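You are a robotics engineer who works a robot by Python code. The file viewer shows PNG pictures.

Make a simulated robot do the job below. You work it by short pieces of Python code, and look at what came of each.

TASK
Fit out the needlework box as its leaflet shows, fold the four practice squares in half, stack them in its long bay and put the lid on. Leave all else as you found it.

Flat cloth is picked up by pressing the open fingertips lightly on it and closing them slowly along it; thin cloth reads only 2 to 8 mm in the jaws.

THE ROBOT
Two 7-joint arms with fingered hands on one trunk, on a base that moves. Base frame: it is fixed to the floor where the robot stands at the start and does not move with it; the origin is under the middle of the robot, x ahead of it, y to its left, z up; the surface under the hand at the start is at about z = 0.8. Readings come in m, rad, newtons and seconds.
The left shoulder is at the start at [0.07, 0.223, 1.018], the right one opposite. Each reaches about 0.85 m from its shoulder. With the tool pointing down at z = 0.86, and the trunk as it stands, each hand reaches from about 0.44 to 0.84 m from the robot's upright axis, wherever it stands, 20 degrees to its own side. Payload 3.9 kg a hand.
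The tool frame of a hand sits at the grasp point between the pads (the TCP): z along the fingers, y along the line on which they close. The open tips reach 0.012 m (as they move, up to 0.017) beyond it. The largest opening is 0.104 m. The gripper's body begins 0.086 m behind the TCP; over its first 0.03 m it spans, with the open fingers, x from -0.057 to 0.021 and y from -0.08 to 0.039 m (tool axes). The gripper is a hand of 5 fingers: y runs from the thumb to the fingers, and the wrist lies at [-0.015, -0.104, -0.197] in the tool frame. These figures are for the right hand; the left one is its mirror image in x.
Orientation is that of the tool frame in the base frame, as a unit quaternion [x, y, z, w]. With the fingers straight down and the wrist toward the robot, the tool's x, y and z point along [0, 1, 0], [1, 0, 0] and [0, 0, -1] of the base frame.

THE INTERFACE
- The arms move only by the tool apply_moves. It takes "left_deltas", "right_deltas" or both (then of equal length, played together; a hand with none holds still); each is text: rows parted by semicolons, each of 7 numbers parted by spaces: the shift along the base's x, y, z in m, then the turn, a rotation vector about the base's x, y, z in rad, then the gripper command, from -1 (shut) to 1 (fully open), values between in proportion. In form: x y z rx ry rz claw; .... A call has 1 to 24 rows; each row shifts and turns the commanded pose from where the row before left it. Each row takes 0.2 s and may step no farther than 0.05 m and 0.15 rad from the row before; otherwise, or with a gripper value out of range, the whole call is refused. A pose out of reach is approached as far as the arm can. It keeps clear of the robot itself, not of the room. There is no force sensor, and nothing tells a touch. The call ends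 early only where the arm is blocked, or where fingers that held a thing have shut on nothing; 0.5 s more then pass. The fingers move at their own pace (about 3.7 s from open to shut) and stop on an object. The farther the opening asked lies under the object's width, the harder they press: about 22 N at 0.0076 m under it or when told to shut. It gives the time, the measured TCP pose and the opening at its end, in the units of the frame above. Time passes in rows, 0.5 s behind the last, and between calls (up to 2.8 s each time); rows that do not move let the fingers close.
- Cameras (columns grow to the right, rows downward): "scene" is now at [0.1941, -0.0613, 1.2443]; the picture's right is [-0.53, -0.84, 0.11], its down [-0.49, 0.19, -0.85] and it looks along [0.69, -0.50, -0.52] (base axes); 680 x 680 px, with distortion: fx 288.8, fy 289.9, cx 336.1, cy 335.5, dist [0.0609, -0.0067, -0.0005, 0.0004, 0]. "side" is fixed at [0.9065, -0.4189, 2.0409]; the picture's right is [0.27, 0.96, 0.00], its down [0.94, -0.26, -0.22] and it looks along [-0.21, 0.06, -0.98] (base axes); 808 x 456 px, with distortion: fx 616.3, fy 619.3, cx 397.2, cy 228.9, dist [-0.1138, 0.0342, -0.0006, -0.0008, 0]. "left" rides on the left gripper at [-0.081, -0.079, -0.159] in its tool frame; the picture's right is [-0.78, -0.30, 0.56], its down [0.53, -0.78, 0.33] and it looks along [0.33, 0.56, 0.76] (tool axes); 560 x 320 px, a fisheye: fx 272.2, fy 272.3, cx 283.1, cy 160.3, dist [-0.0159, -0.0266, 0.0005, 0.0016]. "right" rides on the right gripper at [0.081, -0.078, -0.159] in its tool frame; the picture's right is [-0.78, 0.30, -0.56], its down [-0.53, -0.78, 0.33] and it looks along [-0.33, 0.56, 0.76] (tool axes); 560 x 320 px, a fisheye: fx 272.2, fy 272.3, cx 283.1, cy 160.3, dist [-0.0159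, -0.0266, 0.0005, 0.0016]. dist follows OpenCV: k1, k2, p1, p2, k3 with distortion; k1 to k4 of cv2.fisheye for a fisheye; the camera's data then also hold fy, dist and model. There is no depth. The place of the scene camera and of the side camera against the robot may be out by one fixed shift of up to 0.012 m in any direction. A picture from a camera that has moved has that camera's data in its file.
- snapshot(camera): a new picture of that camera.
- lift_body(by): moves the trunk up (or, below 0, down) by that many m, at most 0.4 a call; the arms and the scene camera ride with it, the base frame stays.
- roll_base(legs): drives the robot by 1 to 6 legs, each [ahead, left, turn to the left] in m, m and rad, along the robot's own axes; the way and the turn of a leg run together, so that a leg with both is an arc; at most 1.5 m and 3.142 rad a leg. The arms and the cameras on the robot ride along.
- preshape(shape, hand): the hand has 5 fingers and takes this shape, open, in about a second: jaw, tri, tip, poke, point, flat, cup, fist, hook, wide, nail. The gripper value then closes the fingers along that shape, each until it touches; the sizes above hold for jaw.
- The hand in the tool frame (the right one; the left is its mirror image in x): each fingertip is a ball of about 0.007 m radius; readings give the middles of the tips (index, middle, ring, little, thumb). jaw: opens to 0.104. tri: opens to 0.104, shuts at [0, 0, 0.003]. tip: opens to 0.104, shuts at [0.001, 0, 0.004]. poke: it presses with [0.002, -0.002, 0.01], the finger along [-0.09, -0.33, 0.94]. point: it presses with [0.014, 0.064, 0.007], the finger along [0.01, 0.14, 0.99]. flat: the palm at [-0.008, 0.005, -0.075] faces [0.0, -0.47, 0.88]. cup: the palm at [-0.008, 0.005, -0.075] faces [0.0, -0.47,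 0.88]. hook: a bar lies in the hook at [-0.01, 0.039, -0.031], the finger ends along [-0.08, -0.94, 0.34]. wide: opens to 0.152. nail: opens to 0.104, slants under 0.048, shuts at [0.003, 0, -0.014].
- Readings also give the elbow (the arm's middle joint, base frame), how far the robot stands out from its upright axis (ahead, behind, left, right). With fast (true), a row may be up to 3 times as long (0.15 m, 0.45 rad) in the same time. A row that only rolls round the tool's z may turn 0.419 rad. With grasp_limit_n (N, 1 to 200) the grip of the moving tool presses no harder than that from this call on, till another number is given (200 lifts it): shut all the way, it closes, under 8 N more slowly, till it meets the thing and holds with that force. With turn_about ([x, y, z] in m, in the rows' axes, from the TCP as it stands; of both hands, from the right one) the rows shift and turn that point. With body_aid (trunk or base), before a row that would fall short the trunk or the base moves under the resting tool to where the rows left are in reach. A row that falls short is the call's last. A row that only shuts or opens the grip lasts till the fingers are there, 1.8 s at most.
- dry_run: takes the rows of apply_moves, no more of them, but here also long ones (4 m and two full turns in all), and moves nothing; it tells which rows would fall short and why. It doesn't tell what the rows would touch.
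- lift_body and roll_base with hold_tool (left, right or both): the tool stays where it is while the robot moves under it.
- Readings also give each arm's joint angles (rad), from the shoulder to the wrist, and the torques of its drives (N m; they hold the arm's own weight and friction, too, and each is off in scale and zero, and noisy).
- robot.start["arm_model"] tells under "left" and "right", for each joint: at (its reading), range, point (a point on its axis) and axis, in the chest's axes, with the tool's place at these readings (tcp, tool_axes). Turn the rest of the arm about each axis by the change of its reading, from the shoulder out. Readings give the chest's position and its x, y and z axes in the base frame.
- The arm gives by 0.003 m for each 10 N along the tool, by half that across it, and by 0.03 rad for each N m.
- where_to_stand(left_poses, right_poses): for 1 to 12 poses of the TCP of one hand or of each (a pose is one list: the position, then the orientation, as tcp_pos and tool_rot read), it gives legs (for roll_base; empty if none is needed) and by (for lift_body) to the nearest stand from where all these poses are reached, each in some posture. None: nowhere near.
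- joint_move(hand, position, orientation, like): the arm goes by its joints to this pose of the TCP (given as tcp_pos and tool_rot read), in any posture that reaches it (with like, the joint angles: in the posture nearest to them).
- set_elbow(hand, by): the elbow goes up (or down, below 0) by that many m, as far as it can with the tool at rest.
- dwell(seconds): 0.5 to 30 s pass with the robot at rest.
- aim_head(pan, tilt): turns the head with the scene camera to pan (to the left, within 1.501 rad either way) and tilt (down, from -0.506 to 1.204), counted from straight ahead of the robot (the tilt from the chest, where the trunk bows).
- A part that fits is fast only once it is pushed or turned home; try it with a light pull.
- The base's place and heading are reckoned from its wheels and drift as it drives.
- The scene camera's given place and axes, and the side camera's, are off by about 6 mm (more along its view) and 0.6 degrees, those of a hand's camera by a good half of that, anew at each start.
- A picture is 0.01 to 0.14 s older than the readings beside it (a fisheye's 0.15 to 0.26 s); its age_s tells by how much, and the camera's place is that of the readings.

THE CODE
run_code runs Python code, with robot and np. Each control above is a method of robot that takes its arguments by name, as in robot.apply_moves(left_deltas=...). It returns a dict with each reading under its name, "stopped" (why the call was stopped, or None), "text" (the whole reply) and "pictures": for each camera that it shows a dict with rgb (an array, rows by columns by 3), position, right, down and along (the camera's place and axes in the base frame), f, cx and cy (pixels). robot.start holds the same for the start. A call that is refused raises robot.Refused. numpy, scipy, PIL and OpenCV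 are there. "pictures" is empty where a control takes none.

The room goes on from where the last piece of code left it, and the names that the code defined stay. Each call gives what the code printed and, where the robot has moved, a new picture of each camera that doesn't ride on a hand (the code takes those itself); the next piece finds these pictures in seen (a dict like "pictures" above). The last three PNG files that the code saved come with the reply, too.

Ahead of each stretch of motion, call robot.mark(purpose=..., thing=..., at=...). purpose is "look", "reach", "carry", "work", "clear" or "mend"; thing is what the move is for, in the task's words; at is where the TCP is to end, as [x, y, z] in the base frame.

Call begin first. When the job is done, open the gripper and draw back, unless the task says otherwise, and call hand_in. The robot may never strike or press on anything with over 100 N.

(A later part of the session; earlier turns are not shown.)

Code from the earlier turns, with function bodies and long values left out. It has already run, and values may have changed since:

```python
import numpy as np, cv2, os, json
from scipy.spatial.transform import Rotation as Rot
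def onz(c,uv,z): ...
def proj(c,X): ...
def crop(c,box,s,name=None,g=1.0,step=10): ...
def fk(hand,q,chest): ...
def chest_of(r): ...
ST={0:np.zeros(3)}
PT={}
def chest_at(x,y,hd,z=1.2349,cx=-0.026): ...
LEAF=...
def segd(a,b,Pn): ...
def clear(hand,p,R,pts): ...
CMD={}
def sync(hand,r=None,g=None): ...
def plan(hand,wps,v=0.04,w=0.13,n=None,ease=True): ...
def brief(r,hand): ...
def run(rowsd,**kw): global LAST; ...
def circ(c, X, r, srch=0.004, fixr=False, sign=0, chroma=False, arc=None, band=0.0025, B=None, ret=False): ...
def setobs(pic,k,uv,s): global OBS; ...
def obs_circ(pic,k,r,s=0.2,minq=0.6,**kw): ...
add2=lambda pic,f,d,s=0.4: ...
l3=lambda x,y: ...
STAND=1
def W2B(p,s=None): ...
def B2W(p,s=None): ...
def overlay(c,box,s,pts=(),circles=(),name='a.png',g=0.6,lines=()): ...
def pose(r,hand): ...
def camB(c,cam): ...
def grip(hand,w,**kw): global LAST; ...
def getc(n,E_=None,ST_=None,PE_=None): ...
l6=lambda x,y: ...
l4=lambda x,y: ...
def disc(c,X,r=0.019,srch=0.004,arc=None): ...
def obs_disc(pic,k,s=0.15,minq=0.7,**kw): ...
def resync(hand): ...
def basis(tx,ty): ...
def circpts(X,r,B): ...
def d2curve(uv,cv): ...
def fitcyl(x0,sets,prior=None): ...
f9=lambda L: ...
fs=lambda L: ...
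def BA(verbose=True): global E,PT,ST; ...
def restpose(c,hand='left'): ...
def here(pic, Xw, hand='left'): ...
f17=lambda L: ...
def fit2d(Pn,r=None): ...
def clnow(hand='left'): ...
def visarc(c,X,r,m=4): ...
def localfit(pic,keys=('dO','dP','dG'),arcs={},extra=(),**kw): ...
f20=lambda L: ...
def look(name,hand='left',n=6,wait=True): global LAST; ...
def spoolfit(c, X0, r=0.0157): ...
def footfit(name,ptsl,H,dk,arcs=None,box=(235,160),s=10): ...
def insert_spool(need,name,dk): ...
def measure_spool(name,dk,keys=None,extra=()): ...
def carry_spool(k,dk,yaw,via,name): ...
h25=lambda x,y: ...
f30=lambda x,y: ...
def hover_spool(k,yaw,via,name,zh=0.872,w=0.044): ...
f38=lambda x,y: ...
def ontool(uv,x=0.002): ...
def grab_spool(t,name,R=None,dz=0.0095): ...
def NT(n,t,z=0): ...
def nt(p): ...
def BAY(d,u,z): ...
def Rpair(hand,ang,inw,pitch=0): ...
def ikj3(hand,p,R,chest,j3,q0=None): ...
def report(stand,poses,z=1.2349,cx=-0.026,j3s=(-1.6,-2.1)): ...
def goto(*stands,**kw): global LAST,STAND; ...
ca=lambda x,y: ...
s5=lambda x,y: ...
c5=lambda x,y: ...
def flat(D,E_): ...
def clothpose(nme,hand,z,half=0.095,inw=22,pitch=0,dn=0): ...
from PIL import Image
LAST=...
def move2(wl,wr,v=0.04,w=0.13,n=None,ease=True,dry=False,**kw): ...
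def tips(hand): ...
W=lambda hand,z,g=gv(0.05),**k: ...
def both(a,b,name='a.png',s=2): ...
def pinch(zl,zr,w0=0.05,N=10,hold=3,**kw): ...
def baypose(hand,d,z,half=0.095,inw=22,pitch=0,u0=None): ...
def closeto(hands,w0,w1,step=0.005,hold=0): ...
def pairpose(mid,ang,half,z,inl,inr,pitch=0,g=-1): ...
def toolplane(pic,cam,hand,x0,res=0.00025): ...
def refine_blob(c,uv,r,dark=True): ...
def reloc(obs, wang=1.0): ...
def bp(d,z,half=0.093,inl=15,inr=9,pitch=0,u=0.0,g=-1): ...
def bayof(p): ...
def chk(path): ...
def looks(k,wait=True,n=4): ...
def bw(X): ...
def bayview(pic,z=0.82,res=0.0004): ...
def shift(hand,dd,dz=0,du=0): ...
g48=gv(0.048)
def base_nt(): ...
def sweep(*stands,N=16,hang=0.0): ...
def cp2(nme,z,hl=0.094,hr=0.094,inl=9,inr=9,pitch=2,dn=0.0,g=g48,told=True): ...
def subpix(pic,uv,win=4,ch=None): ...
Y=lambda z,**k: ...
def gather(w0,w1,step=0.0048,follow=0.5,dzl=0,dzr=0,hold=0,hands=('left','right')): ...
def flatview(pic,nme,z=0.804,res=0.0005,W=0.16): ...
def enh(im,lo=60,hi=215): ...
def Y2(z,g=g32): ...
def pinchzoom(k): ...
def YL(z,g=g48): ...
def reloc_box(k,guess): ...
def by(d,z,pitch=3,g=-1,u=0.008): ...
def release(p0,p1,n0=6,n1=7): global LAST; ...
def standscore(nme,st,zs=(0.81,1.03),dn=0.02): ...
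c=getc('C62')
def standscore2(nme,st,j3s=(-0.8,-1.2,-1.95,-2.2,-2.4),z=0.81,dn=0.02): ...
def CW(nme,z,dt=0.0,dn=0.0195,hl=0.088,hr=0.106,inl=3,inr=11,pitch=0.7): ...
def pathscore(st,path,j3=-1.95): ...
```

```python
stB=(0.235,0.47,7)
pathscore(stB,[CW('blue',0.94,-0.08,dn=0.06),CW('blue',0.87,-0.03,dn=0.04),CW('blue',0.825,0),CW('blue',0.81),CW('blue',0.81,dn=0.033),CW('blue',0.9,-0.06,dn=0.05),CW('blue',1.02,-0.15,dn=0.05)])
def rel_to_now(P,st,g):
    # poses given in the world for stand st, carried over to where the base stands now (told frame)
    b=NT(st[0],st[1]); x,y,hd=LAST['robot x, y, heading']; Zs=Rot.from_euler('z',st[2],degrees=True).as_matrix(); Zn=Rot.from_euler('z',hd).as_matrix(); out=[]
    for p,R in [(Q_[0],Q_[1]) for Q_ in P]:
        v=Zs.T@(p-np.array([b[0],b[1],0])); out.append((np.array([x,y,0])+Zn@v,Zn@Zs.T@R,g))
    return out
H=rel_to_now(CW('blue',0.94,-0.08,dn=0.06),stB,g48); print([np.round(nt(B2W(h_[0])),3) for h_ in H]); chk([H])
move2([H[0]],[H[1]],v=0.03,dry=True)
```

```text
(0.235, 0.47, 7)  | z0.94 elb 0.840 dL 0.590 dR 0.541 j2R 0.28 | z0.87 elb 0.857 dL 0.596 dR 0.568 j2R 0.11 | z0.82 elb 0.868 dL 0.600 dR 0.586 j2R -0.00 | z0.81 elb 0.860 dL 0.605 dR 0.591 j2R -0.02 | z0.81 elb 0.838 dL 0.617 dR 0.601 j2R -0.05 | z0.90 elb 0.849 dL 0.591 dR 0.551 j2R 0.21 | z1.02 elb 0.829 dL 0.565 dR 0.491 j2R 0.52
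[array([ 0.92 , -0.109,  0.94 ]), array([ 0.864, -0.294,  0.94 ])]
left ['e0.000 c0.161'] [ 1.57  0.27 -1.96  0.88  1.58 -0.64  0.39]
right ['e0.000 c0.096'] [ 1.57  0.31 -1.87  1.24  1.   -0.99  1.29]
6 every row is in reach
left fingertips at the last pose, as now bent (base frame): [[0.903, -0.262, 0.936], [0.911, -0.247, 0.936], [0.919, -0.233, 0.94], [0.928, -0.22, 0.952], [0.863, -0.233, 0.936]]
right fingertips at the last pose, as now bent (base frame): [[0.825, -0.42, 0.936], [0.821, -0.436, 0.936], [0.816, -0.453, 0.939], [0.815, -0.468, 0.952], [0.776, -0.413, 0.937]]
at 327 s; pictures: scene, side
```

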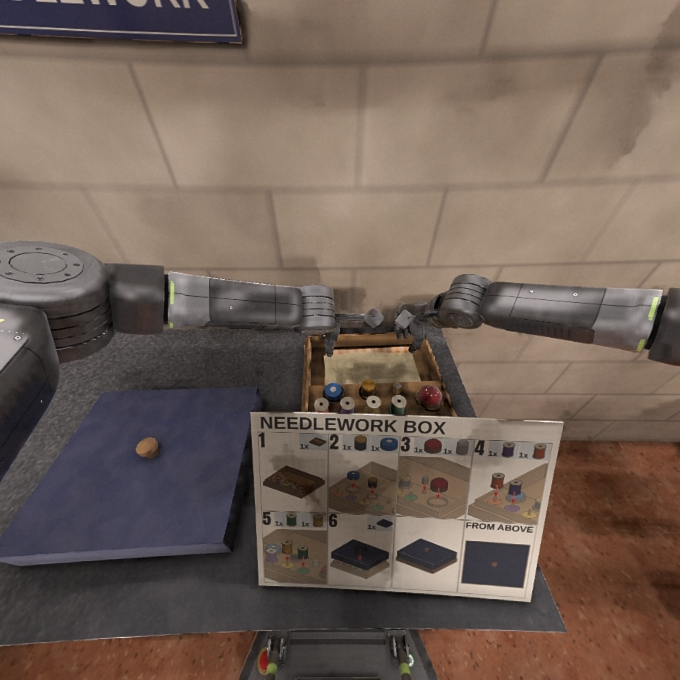

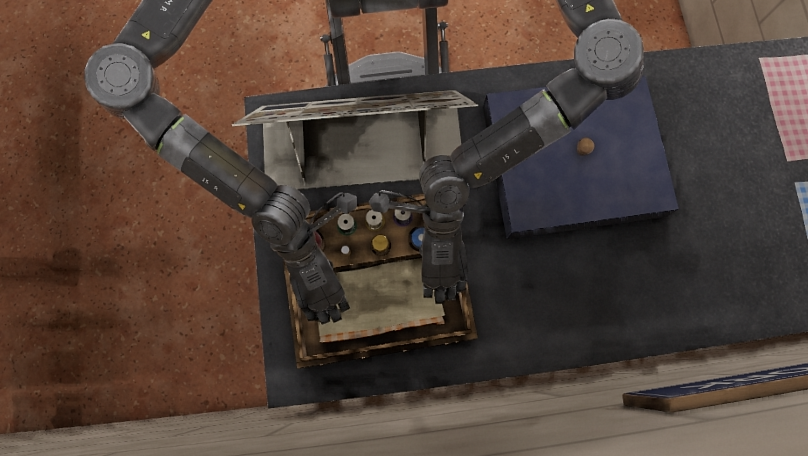

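```python
def arc(cur,end,u):
    th=np.radians(end[2]-cur[2]); d=complex(end[0]-cur[0],end[1]-cur[1])
    f=u if abs(th)<1e-6 else (np.exp(1j*th*u)-1)/(np.exp(1j*th)-1); z=complex(cur[0],cur[1])+d*f
    return np.array([z.real,z.imag,cur[2]+(end[2]-cur[2])*u])
def sweep(*stands,N=16,hang=0.0,q=None):
    ch0=np.array(LAST['chest position']); cur=base_nt(); res=[]
    for s_ in stands:
        for u in np.linspace(0,1,N):
            b=arc(cur,s_,u); w=NT(b[0],b[1]); ch=chest_at(w[0],w[1],b[2],ch0[2]); row=[]
            for hand in('left','right'):
                p,R,pts,_=fk(hand,q[hand] if q else LAST[hand+'_joint angles'],ch); d=clear(hand,p,R,pts); d['tip']=segd(p+R@[0,-0.03,-0.05],p-[0,0,hang],LEAF)-0.05
                row.append(min(d.values()))
                if hand=='left': row.append(0.955-0.06-max(nt(x)[1] for x in pts)); row.append(1.02-0.065-nt(p)[0])
            row.append(-b[0]); res.append(row)
        cur=np.array(s_,float)
    r=np.array(res); print('min: left-leaf %.3f wall %.3f back wall %.3f right-leaf %.3f; -max base n %.3f'%tuple(r.min(0)))
def qfor(H):
    return {h_:ikj3(h_,H[i][0],H[i][1],chest_of(LAST),LAST[h_+'_joint angles'][2],np.array(LAST[h_+'_joint angles']))[0] for i,h_ in enumerate(('left','right'))}
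H=rel_to_now(CW('blue',0.94,-0.085,dn=0.045),stB,g48); pathscore(stB,[CW('blue',0.94,-0.085,dn=0.045)])
sweep(stB,q=qfor(H)); sweep((0.215,0.22,-6),stB,q=qfor(H))
print(LAST['stands out'],[np.round(nt(B2W(LAST['chest position'])),3)])
```

```text
(0.235, 0.47, 7)  | z0.94 elb 0.855 dL 0.574 dR 0.526 j2R 0.31
min: left-leaf 0.160 wall 0.040 back wall 0.043 right-leaf 0.098; -max base n -0.256
min: left-leaf 0.160 wall 0.040 back wall 0.054 right-leaf 0.097; -max base n -0.236
[0.64, 0.34, 0.36, 0.5] [array([ 0.207, -0.205,  1.235])]
at 327 s; pictures: none, as the robot has not moved
```

```python
robot.mark(purpose='reach',thing='blue practice square',at=[float(x) for x in W2B(CW('blue',0.81)[0][0])])
move2([H[0]],[H[1]],v=0.03); sweep((0.215,0.22,-6),stB)
goto((0.215,0.22,-6),stB); CMD['left'][2]=g48; CMD['right'][2]=g48
print(np.round(nt(B2W(LAST['left_elbow'])),3))
looks(78,n=5)
for nm in ['L78','R78','C78']:
    print(nm,{k:np.round(proj(getc(nm),np.r_[PT[k][:2],0.804]),1).tolist() for k in PT if k[:3]=='blu' or k[:2]=='pk'})
```

```text
left t329.2 stop None tcp [ 0.8697 -0.2429  0.9399] err mm [-0.   0.6 -0.1] rot err deg [-0.05 -0.11  0.01] open 0.0468 elb [0.569, 0.022, 1.218] q [ 1.56  0.34 -1.9   1.01  1.42 -0.67  0.51]
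right t329.2 stop None tcp [ 0.7847 -0.4168  0.9402] err mm [-0.   1.   0.2] rot err deg [ 0.04 -0.15  0.03] open 0.048 elb [0.457, -0.6, 1.213] q [ 1.54  0.35 -1.82  1.33  0.93 -1.05  1.33]
min: left-leaf 0.157 wall 0.037 back wall 0.054 right-leaf 0.086; -max base n -0.236
legs [[-0.009, 0.4264, 0.0554], [0.0586, 0.2444, 0.2269]] stop None t 334.1 at n,t [0.2374 0.4592] 7.267417418728787 stand 6 [0.74, 0.34, 0.39, 0.39]
[0.471 0.846 1.219]
L78 {'bluFR': [396.7, 126.7], 'bluNR': [503.2, 305.0], 'pkFR': [516.9, 335.9], 'pkNR': [530.2, 441.0], 'bluFL': [246.8, 229.7], 'bluNL': [307.7, 391.1], 'pkFL': [321.1, 417.7], 'pkNL': [370.0, 498.1]}
R78 {'bluFR': [200.1, 141.5], 'bluNR': [69.8, 301.0], 'pkFR': [54.7, 332.7], 'pkNR': [18.0, 426.1], 'bluFL': [88.3, 25.2], 'bluNL': [-35.0, 137.0], 'pkFL': [-50.8, 164.1], 'pkNL': [-92.2, 284.0]}
C78 {'bluFR': [344.6, 339.3], 'bluNR': [318.5, 408.1], 'pkFR': [313.2, 426.3], 'pkNR': [264.2, 560.6], 'bluFL': [269.6, 324.0], 'bluNL': [228.2, 385.9], 'pkFL': [217.9, 401.7], 'pkNL': [139.5, 516.4]}
at 335 s; pictures: scene, side, a.png
```

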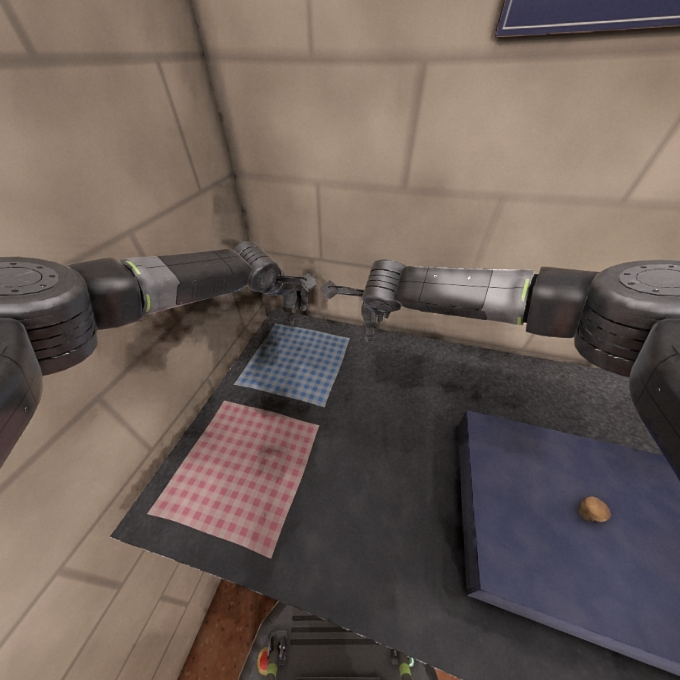

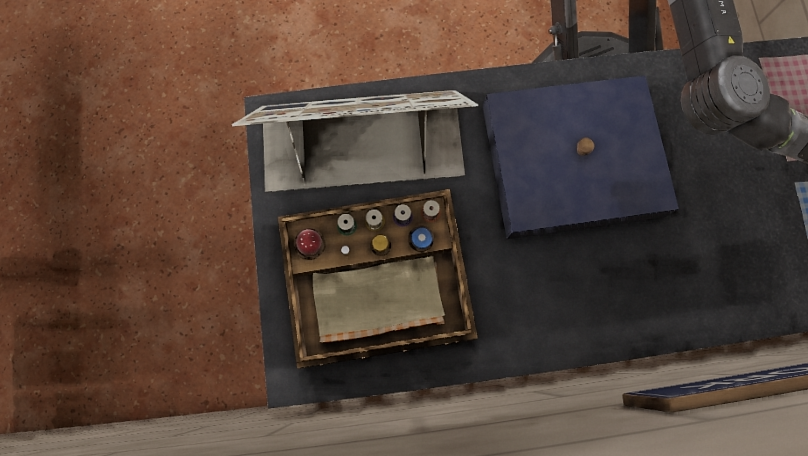

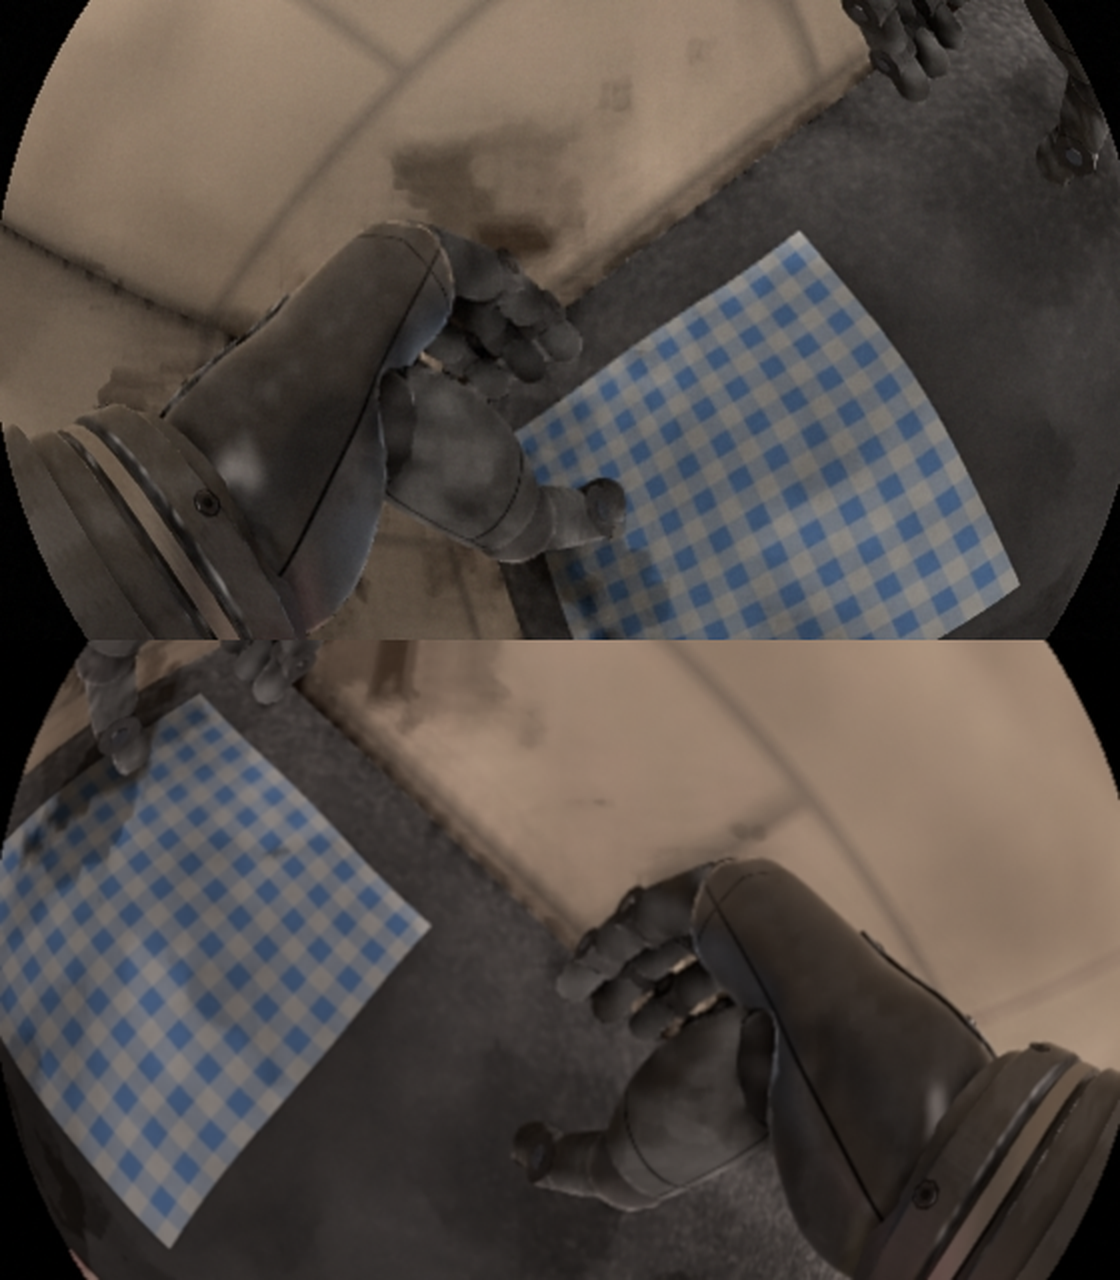

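```python
raw={'L78':dict(bluFR=(400,115),bluNR=(509.5,292.5)),'C78':dict(bluFR=(350,337.5),bluNR=(324.5,405.5),bluNL=(234.5,384),pkFR=(319.5,425),pkNR=(271.5,557.5),pkFL=(224.5,400.5),pkNL=(148.5,513.5)),'R78':dict(bluFR=(215.5,143),bluFL=(99.5,27),bluNR=(85,303.5))}
O={pn:{k:subpix(pn,uv,3) for k,uv in it.items()} for pn,it in raw.items()}
reloc([(pn,np.r_[PT[k][:2],0.804],uv) for pn in('L78','C78') for k,uv in O[pn].items()])
for pn in O: print(pn,{k:np.round((onz(getc(pn),uv,0.804)-PT[k])[:2]*1000,1).tolist() for k,uv in O[pn].items()})
print(base_nt())
def CT(nme,z,dt=0.0,dn=0.0195,g=g48,**k):
    Z=Rot.from_euler('z',-ST[STAND][2]).as_matrix(); return [(W2B(p),Z@R,g) for p,R in CW(nme,z,dt,dn,**k)]
pathscore(tuple(base_nt()),[CW('blue',0.94,-0.08,dn=0.045),CW('blue',0.87,-0.03,dn=0.04),CW('blue',0.825,0),CW('blue',0.81),CW('blue',0.81,dn=0.033)],j3=-1.9)
path=[CT('blue',0.875,-0.03,0.035),CT('blue',0.84,-0.004,0.022),CT('blue',0.822)]
move2([P[0] for P in path],[P[1] for P in path],n=10,dry=True)
Image.fromarray(np.hstack([flatview(p+'78','blue') for p in 'LRC'])).save('b.png')
```

```text
stand 6 corr [-0.0042  0.0104  0.0032] -> [0.0007 0.004  0.018 ] res [ 1.5  2.2 -0.2  1.  -0.5  0.5 -0.3 -0.3  0.7  0.  -0.2 -0.4  1.3 -1.3
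  0.2 -0.2  1.2 -0.7]
L78 {'bluFR': [3.7, -0.8], 'bluNR': [0.8, -0.7]}
C78 {'bluFR': [2.3, -1.4], 'bluNR': [-0.9, -0.9], 'bluNL': [-0.1, 1.8], 'pkFR': [-0.8, -0.6], 'pkNR': [-1.9, 1.7], 'pkFL': [-0.7, 0.1], 'pkNL': [-1.2, 1.6]}
R78 {'bluFR': [6.0, -3.6], 'bluFL': [4.0, -2.9], 'bluNR': [1.7, -3.2]}
[0.2304 0.469  7.4487]
(np.float64(0.23036020756749934), np.float64(0.4689647250035473), np.float64(7.448666452565149))  | z0.94 elb 0.851 dL 0.582 dR 0.531 j2R 0.31 | z0.87 elb 0.849 dL 0.603 dR 0.571 j2R 0.12 | z0.82 elb 0.859 dL 0.606 dR 0.588 j2R 0.00 | z0.81 elb 0.850 dL 0.611 dR 0.594 j2R -0.02 | z0.81 elb 0.823 dL 0.623 dR 0.603 j2R -0.05
10 every row is in reach
left fingertips at the last pose, as now bent (base frame): [[0.983, 0.677, 0.818], [0.988, 0.693, 0.818], [0.993, 0.709, 0.823], [0.997, 0.724, 0.835], [0.924, 0.696, 0.819]]
right fingertips at the last pose, as now bent (base frame): [[0.953, 0.504, 0.818], [0.953, 0.487, 0.818], [0.953, 0.47, 0.822], [0.956, 0.455, 0.834], [0.89, 0.496, 0.818]]
at 335 s; pictures: scene, side, b.png
```

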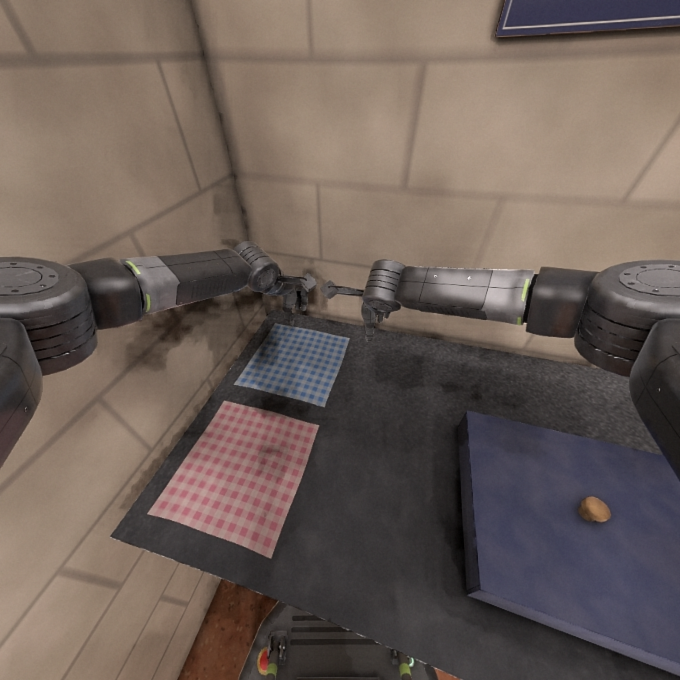

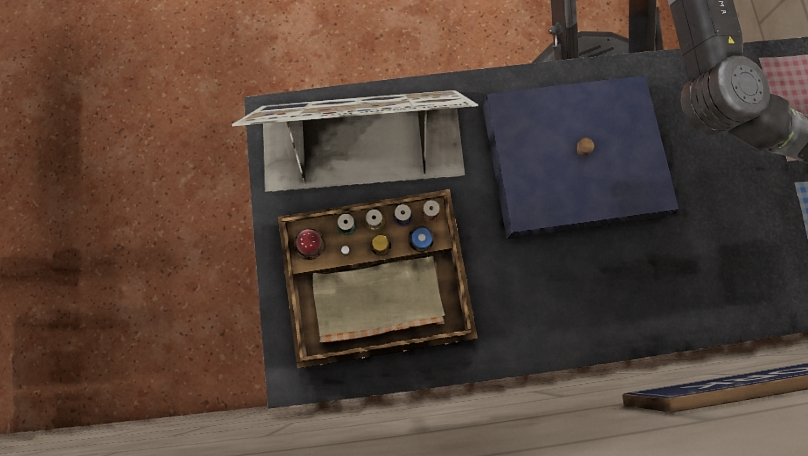

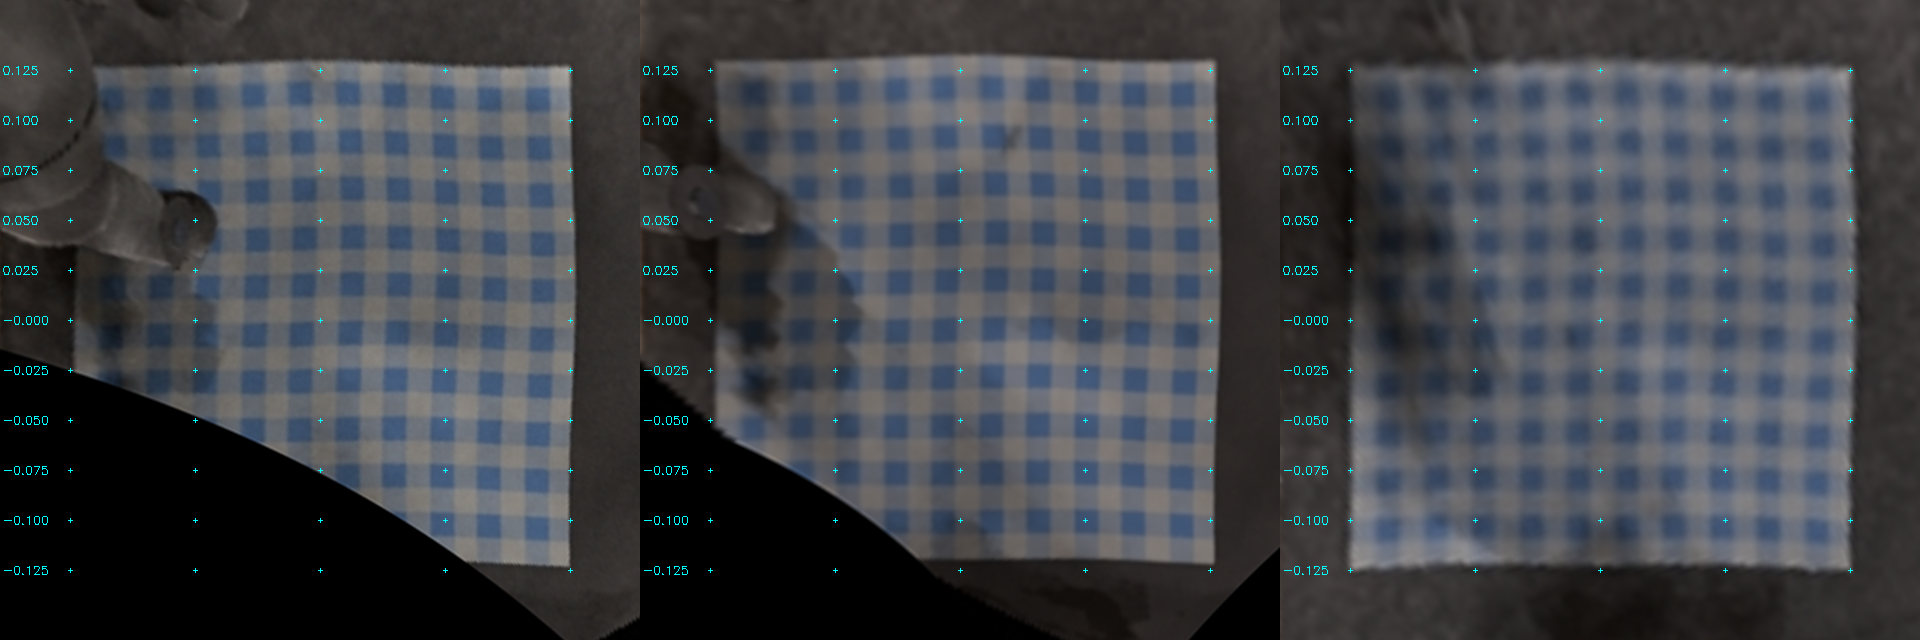

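```python
def touchdown(path,last,n=10):
    a1,e1=plan('left',[P[0] for P in path],n=n); b1,f1=plan('right',[P[1] for P in path],n=n); rows={}
    for hand,a,e,i in(('left',a1,e1,0),('right',b1,f1,1)):
        d=last[i][0]-e[0]; rows[hand]=np.vstack([a,[np.r_[d*f,0,0,0,e[2]] for f in(0.47,0.33,0.2)]]); CMD[hand]=list(last[i])
    ok=run(rows)
    for hand in('left','right'):
        brief(LAST,hand); R=Rot.from_quat(LAST[hand+'_tool_rot']).as_matrix(); T=np.array(LAST[hand+'_tcp_pos'])+tips(hand)@R.T; print('   tip z',np.round(T[[0,1,4],2],4),LAST[hand+'_joint torques'])
        if not ok: sync(hand)
    return ok
B_=lambda z,dt=0.0,dn=0.022: CT('blue',z,dt-0.002,dn)
touchdown([B_(0.875,-0.03,0.035),B_(0.84,-0.004,0.024),B_(0.823)],B_(0.8095)); print(np.round(nt(B2W(LAST['left_elbow'])),3))
looks(79,wait=False,n=3)
```

```text
left t337.5 stop None tcp [0.9577 0.6864 0.8116] err mm [0.1 0.2 2.1] rot err deg [ 0.03 -0.12  0.24] open 0.0476 elb [0.579, 0.764, 1.125] q [ 1.25  0.33 -1.72  0.63  1.6  -0.5  -0.02]
   tip z [0.8086 0.8081 0.8081] [17.11, 1.4, 4.17, -0.31, 0.0, 0.49, -0.12]
right t337.5 stop None tcp [0.9234 0.4957 0.8121] err mm [-0.5  0.6  2.6] rot err deg [ 0.05 -0.04  0.12] open 0.048 elb [0.647, 0.257, 1.128] q [ 1.28 -0.01 -1.86  0.82  0.82 -0.88  1.35]
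   tip z [0.8087 0.8087 0.8084] [16.0, -1.74, 4.52, 0.35, -0.28, 0.2, -0.14]
[0.447 0.849 1.125]
at 337 s; pictures: scene, side, a.png
```

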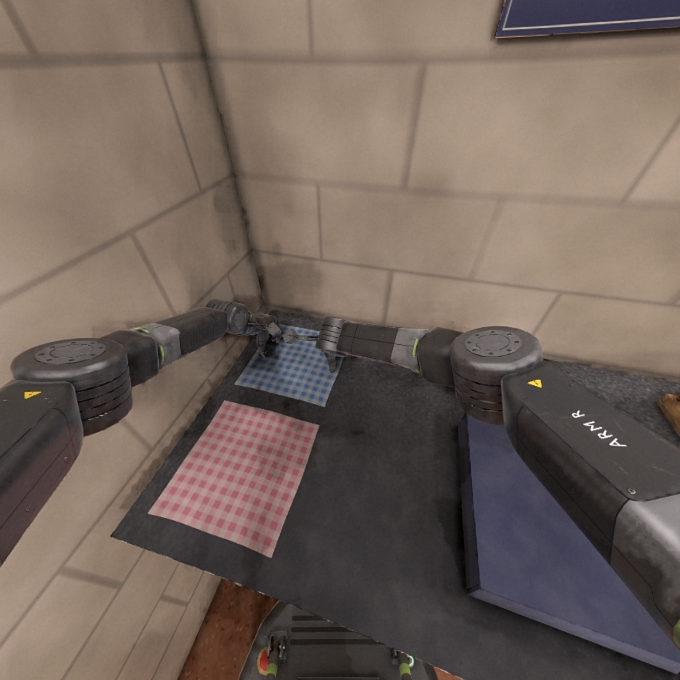

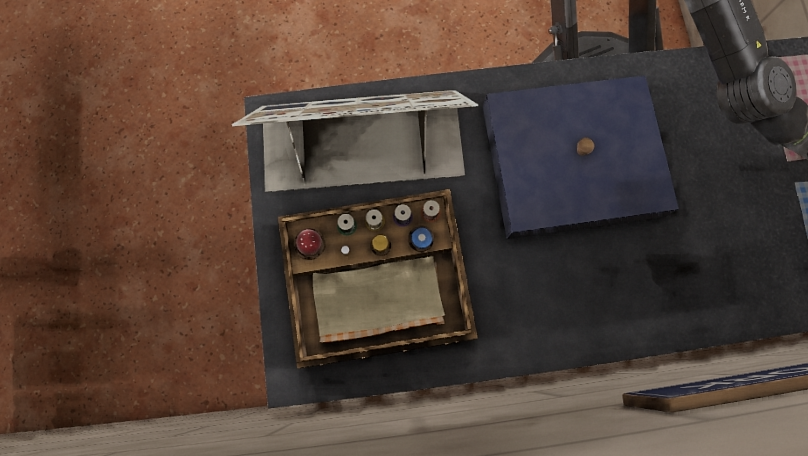

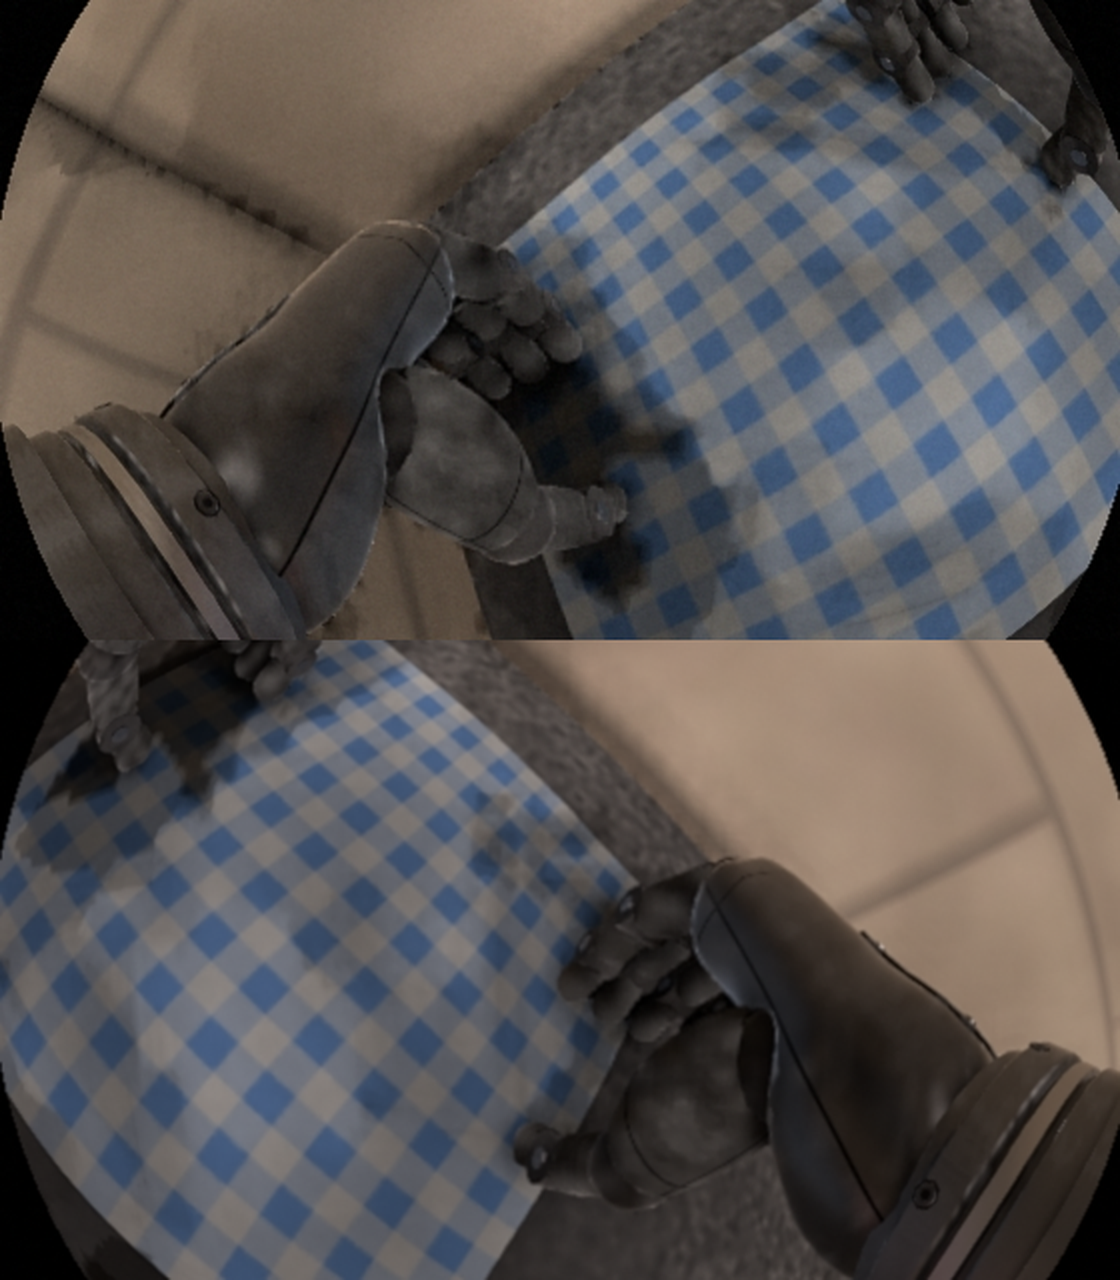

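```python
gather(0.048,0.024,follow=0.45,hold=2,dzl=-0.0005)
looks(80,wait=False,n=4); pinchzoom(80)
Image.fromarray(np.hstack([flatview(p+'80','blue') for p in 'LRC'])).save('b.png')
```

```text
left t339.3 stop None tcp [0.9683 0.6837 0.8107] err mm [ 0.2 -0.   1.7] rot err deg [ 0.01 -0.28  0.24] open 0.0168 elb [0.585, 0.742, 1.119] q [ 1.23  0.26 -1.66  0.5   1.66 -0.52 -0.14]
    [[-0.0058, 0.0134, 0.0024], [0.011, 0.0139, 0.0025], [0.0007, -0.0095, 0.0008]]
right t339.3 stop None tcp [0.9353 0.4958 0.8113] err mm [0.6 0.5 1.8] rot err deg [ 0.13 -0.28  0.29] open 0.0144 elb [0.64, 0.265, 1.114] q [ 1.22 -0.04 -1.73  0.73  0.75 -0.88  1.25]
    [[0.0056, 0.0133, 0.003], [-0.0109, 0.014, 0.0031], [0.0001, -0.0095, 0.0008]]
at 339 s; pictures: scene, side, a.png, c.png, b.png
```

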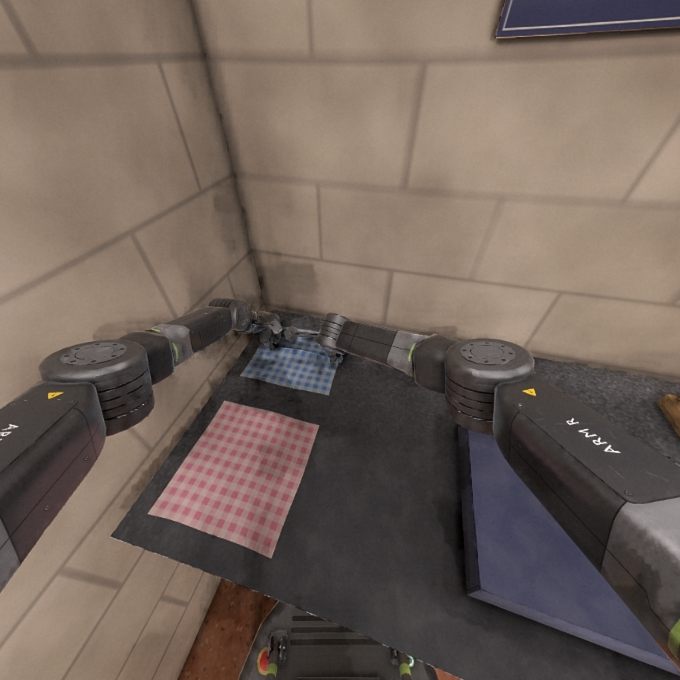

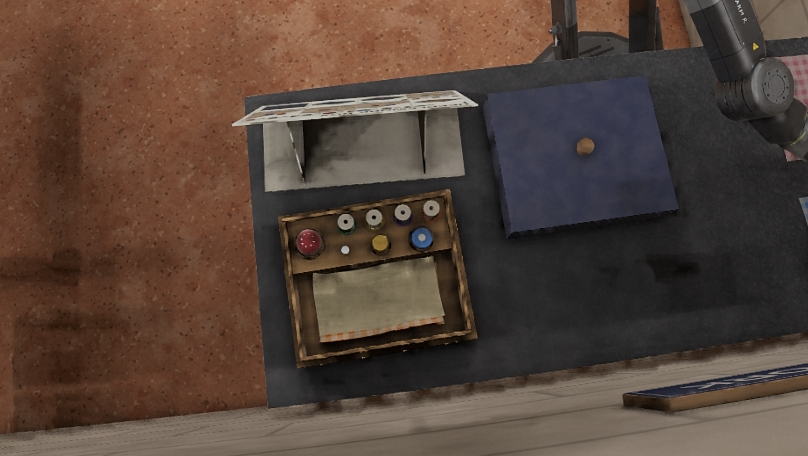

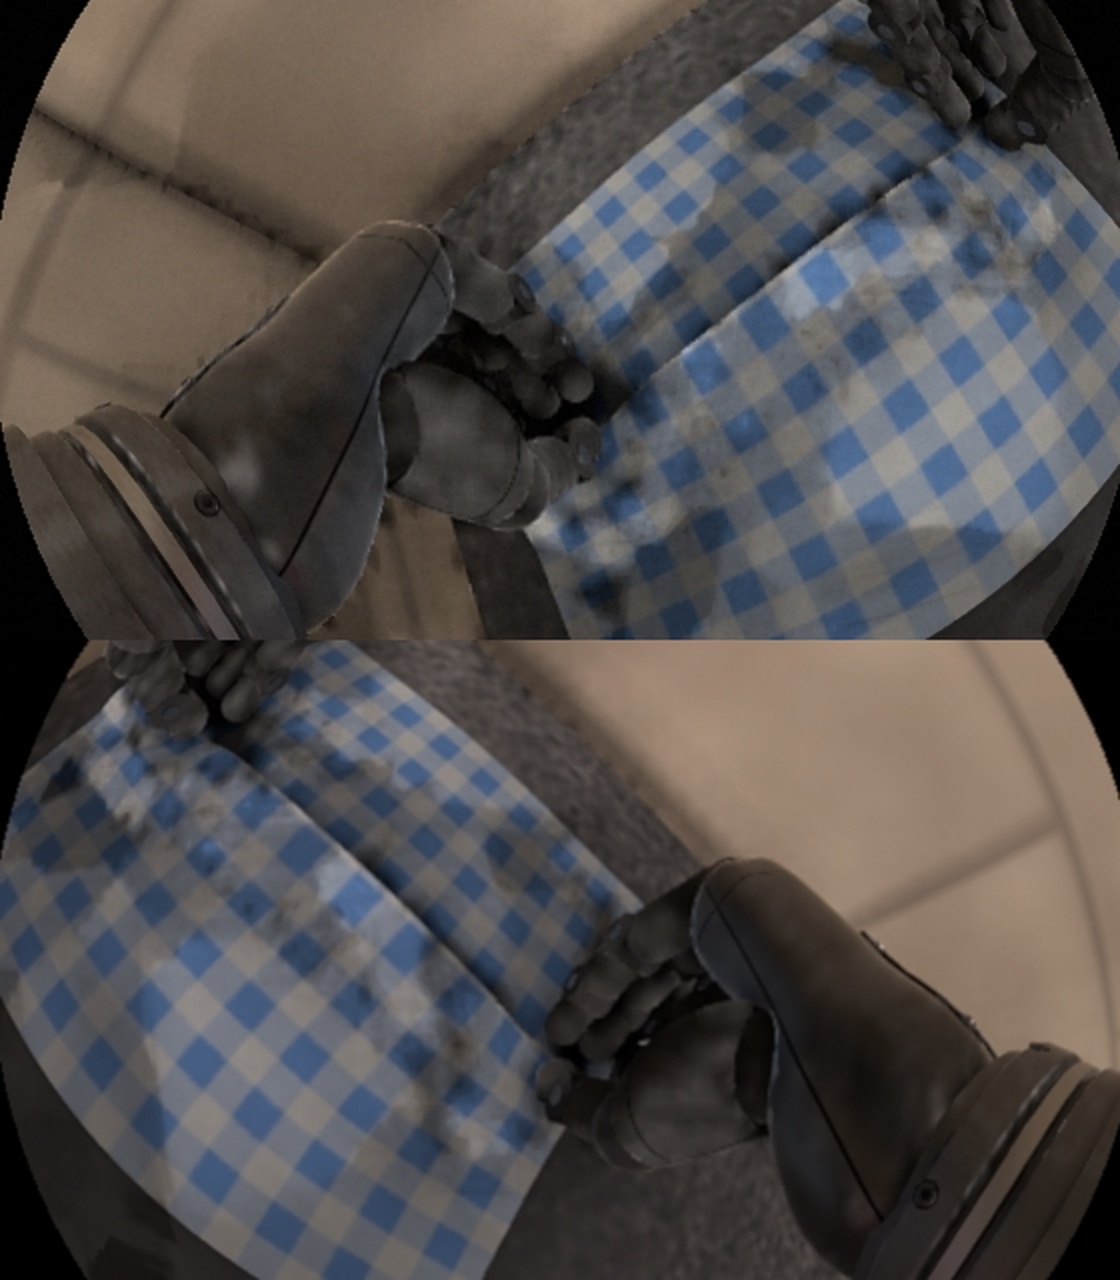

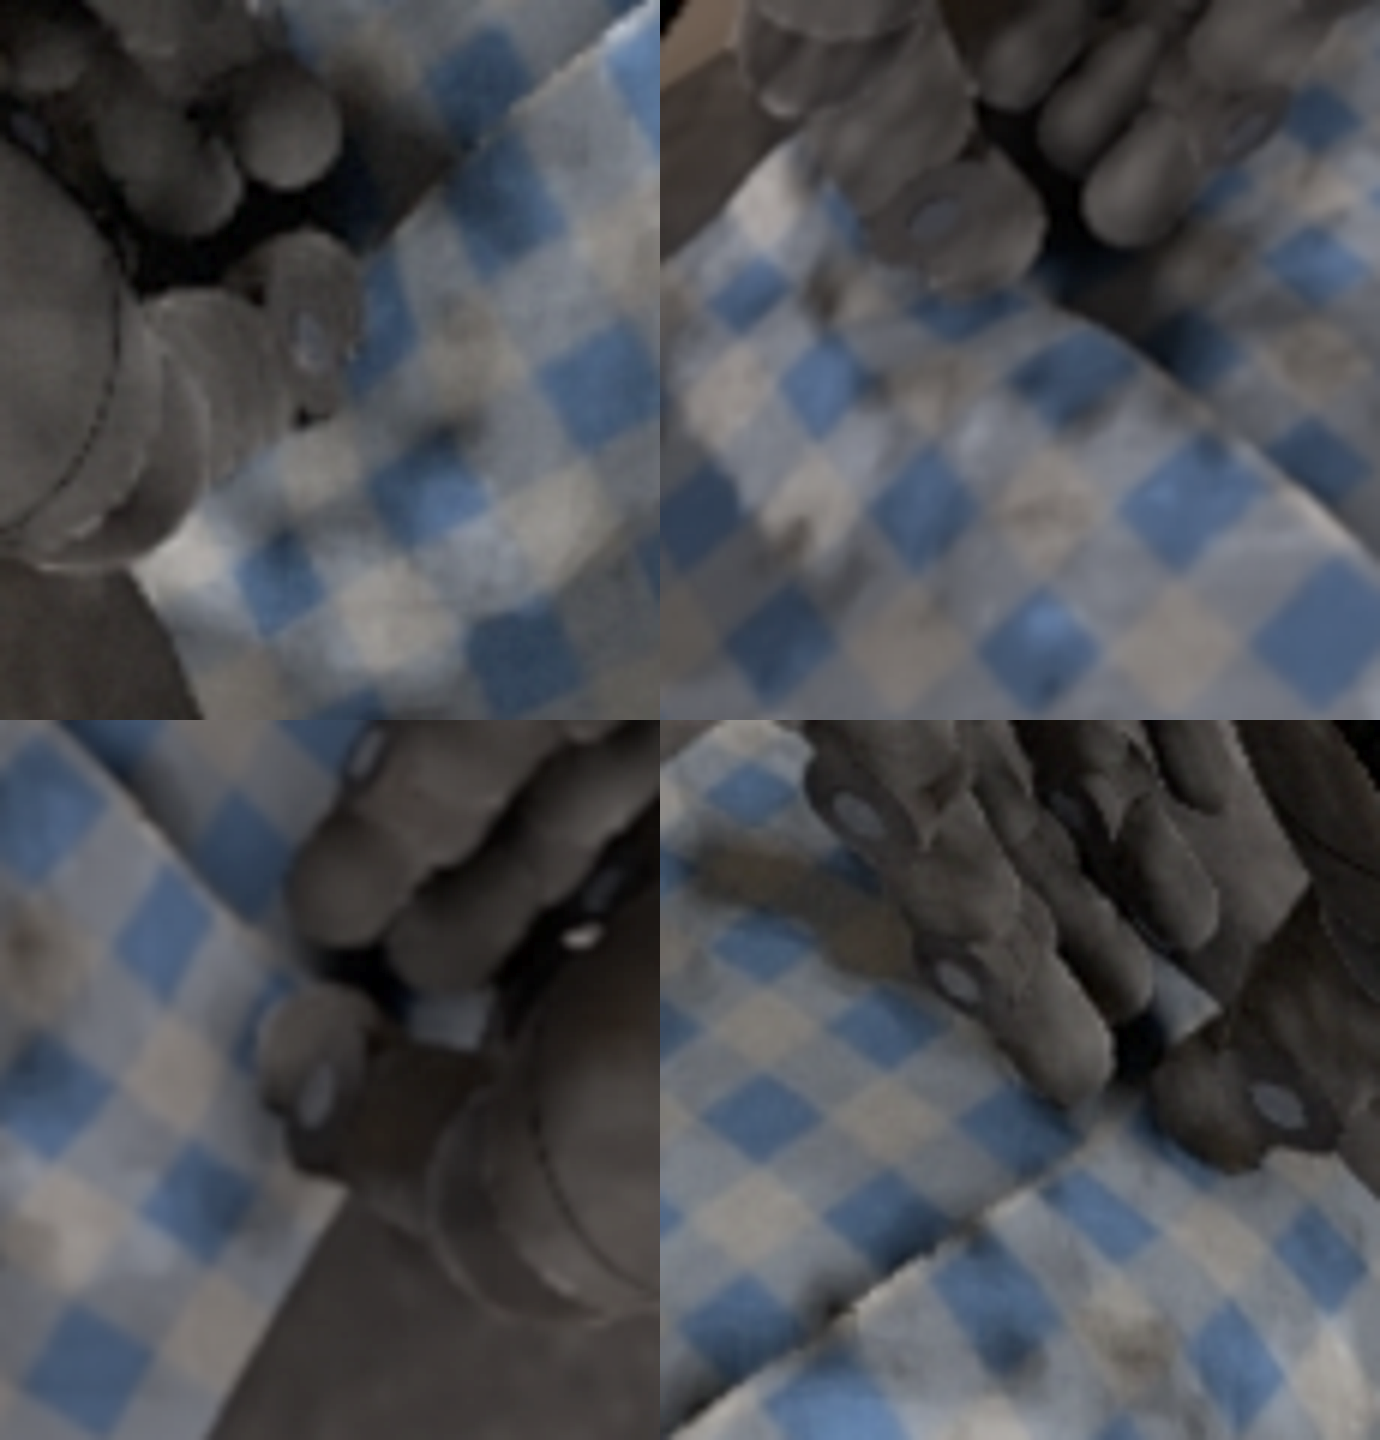

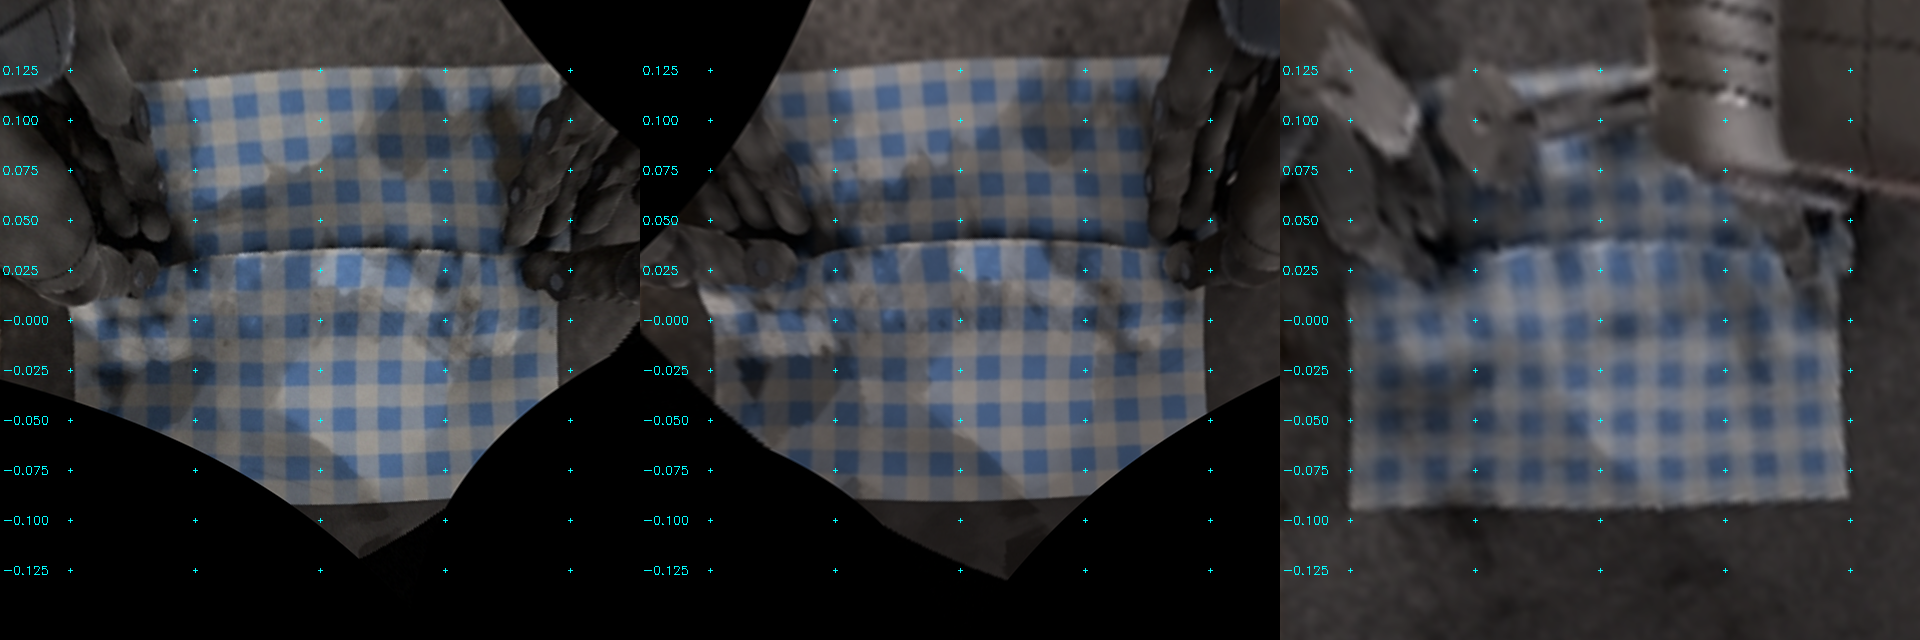

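```python
gather(0.016,0.0,step=0.0053,follow=0.0,hold=4)
looks(81,wait=False,n=4); pinchzoom(81); print(LAST['left_opening'],LAST['right_opening'])
```

```text
left t343.0 stop None tcp [0.968  0.6846 0.812 ] err mm [-0.1  0.9  3. ] rot err deg [-0.08 -0.35  0.24] open 0.0 elb [0.585, 0.743, 1.119] q [ 1.23  0.26 -1.66  0.5   1.66 -0.52 -0.15]
    [[-0.0062, 0.0053, 0.0041], [0.0078, -0.0005, 0.0043], [-0.0001, 0.0002, 0.0033]]
right t343.0 stop None tcp [0.9345 0.4969 0.8123] err mm [-0.2  1.6  2.8] rot err deg [ 0.21 -0.2   0.29] open 0.0 elb [0.64, 0.265, 1.114] q [ 1.22 -0.04 -1.73  0.73  0.76 -0.88  1.25]
    [[0.0057, 0.0042, 0.0057], [-0.012, -0.0002, 0.0046], [-0.0021, 0.0009, 0.0015]]
0.0 0.0
at 343 s; pictures: scene, side, a.png, c.png
```

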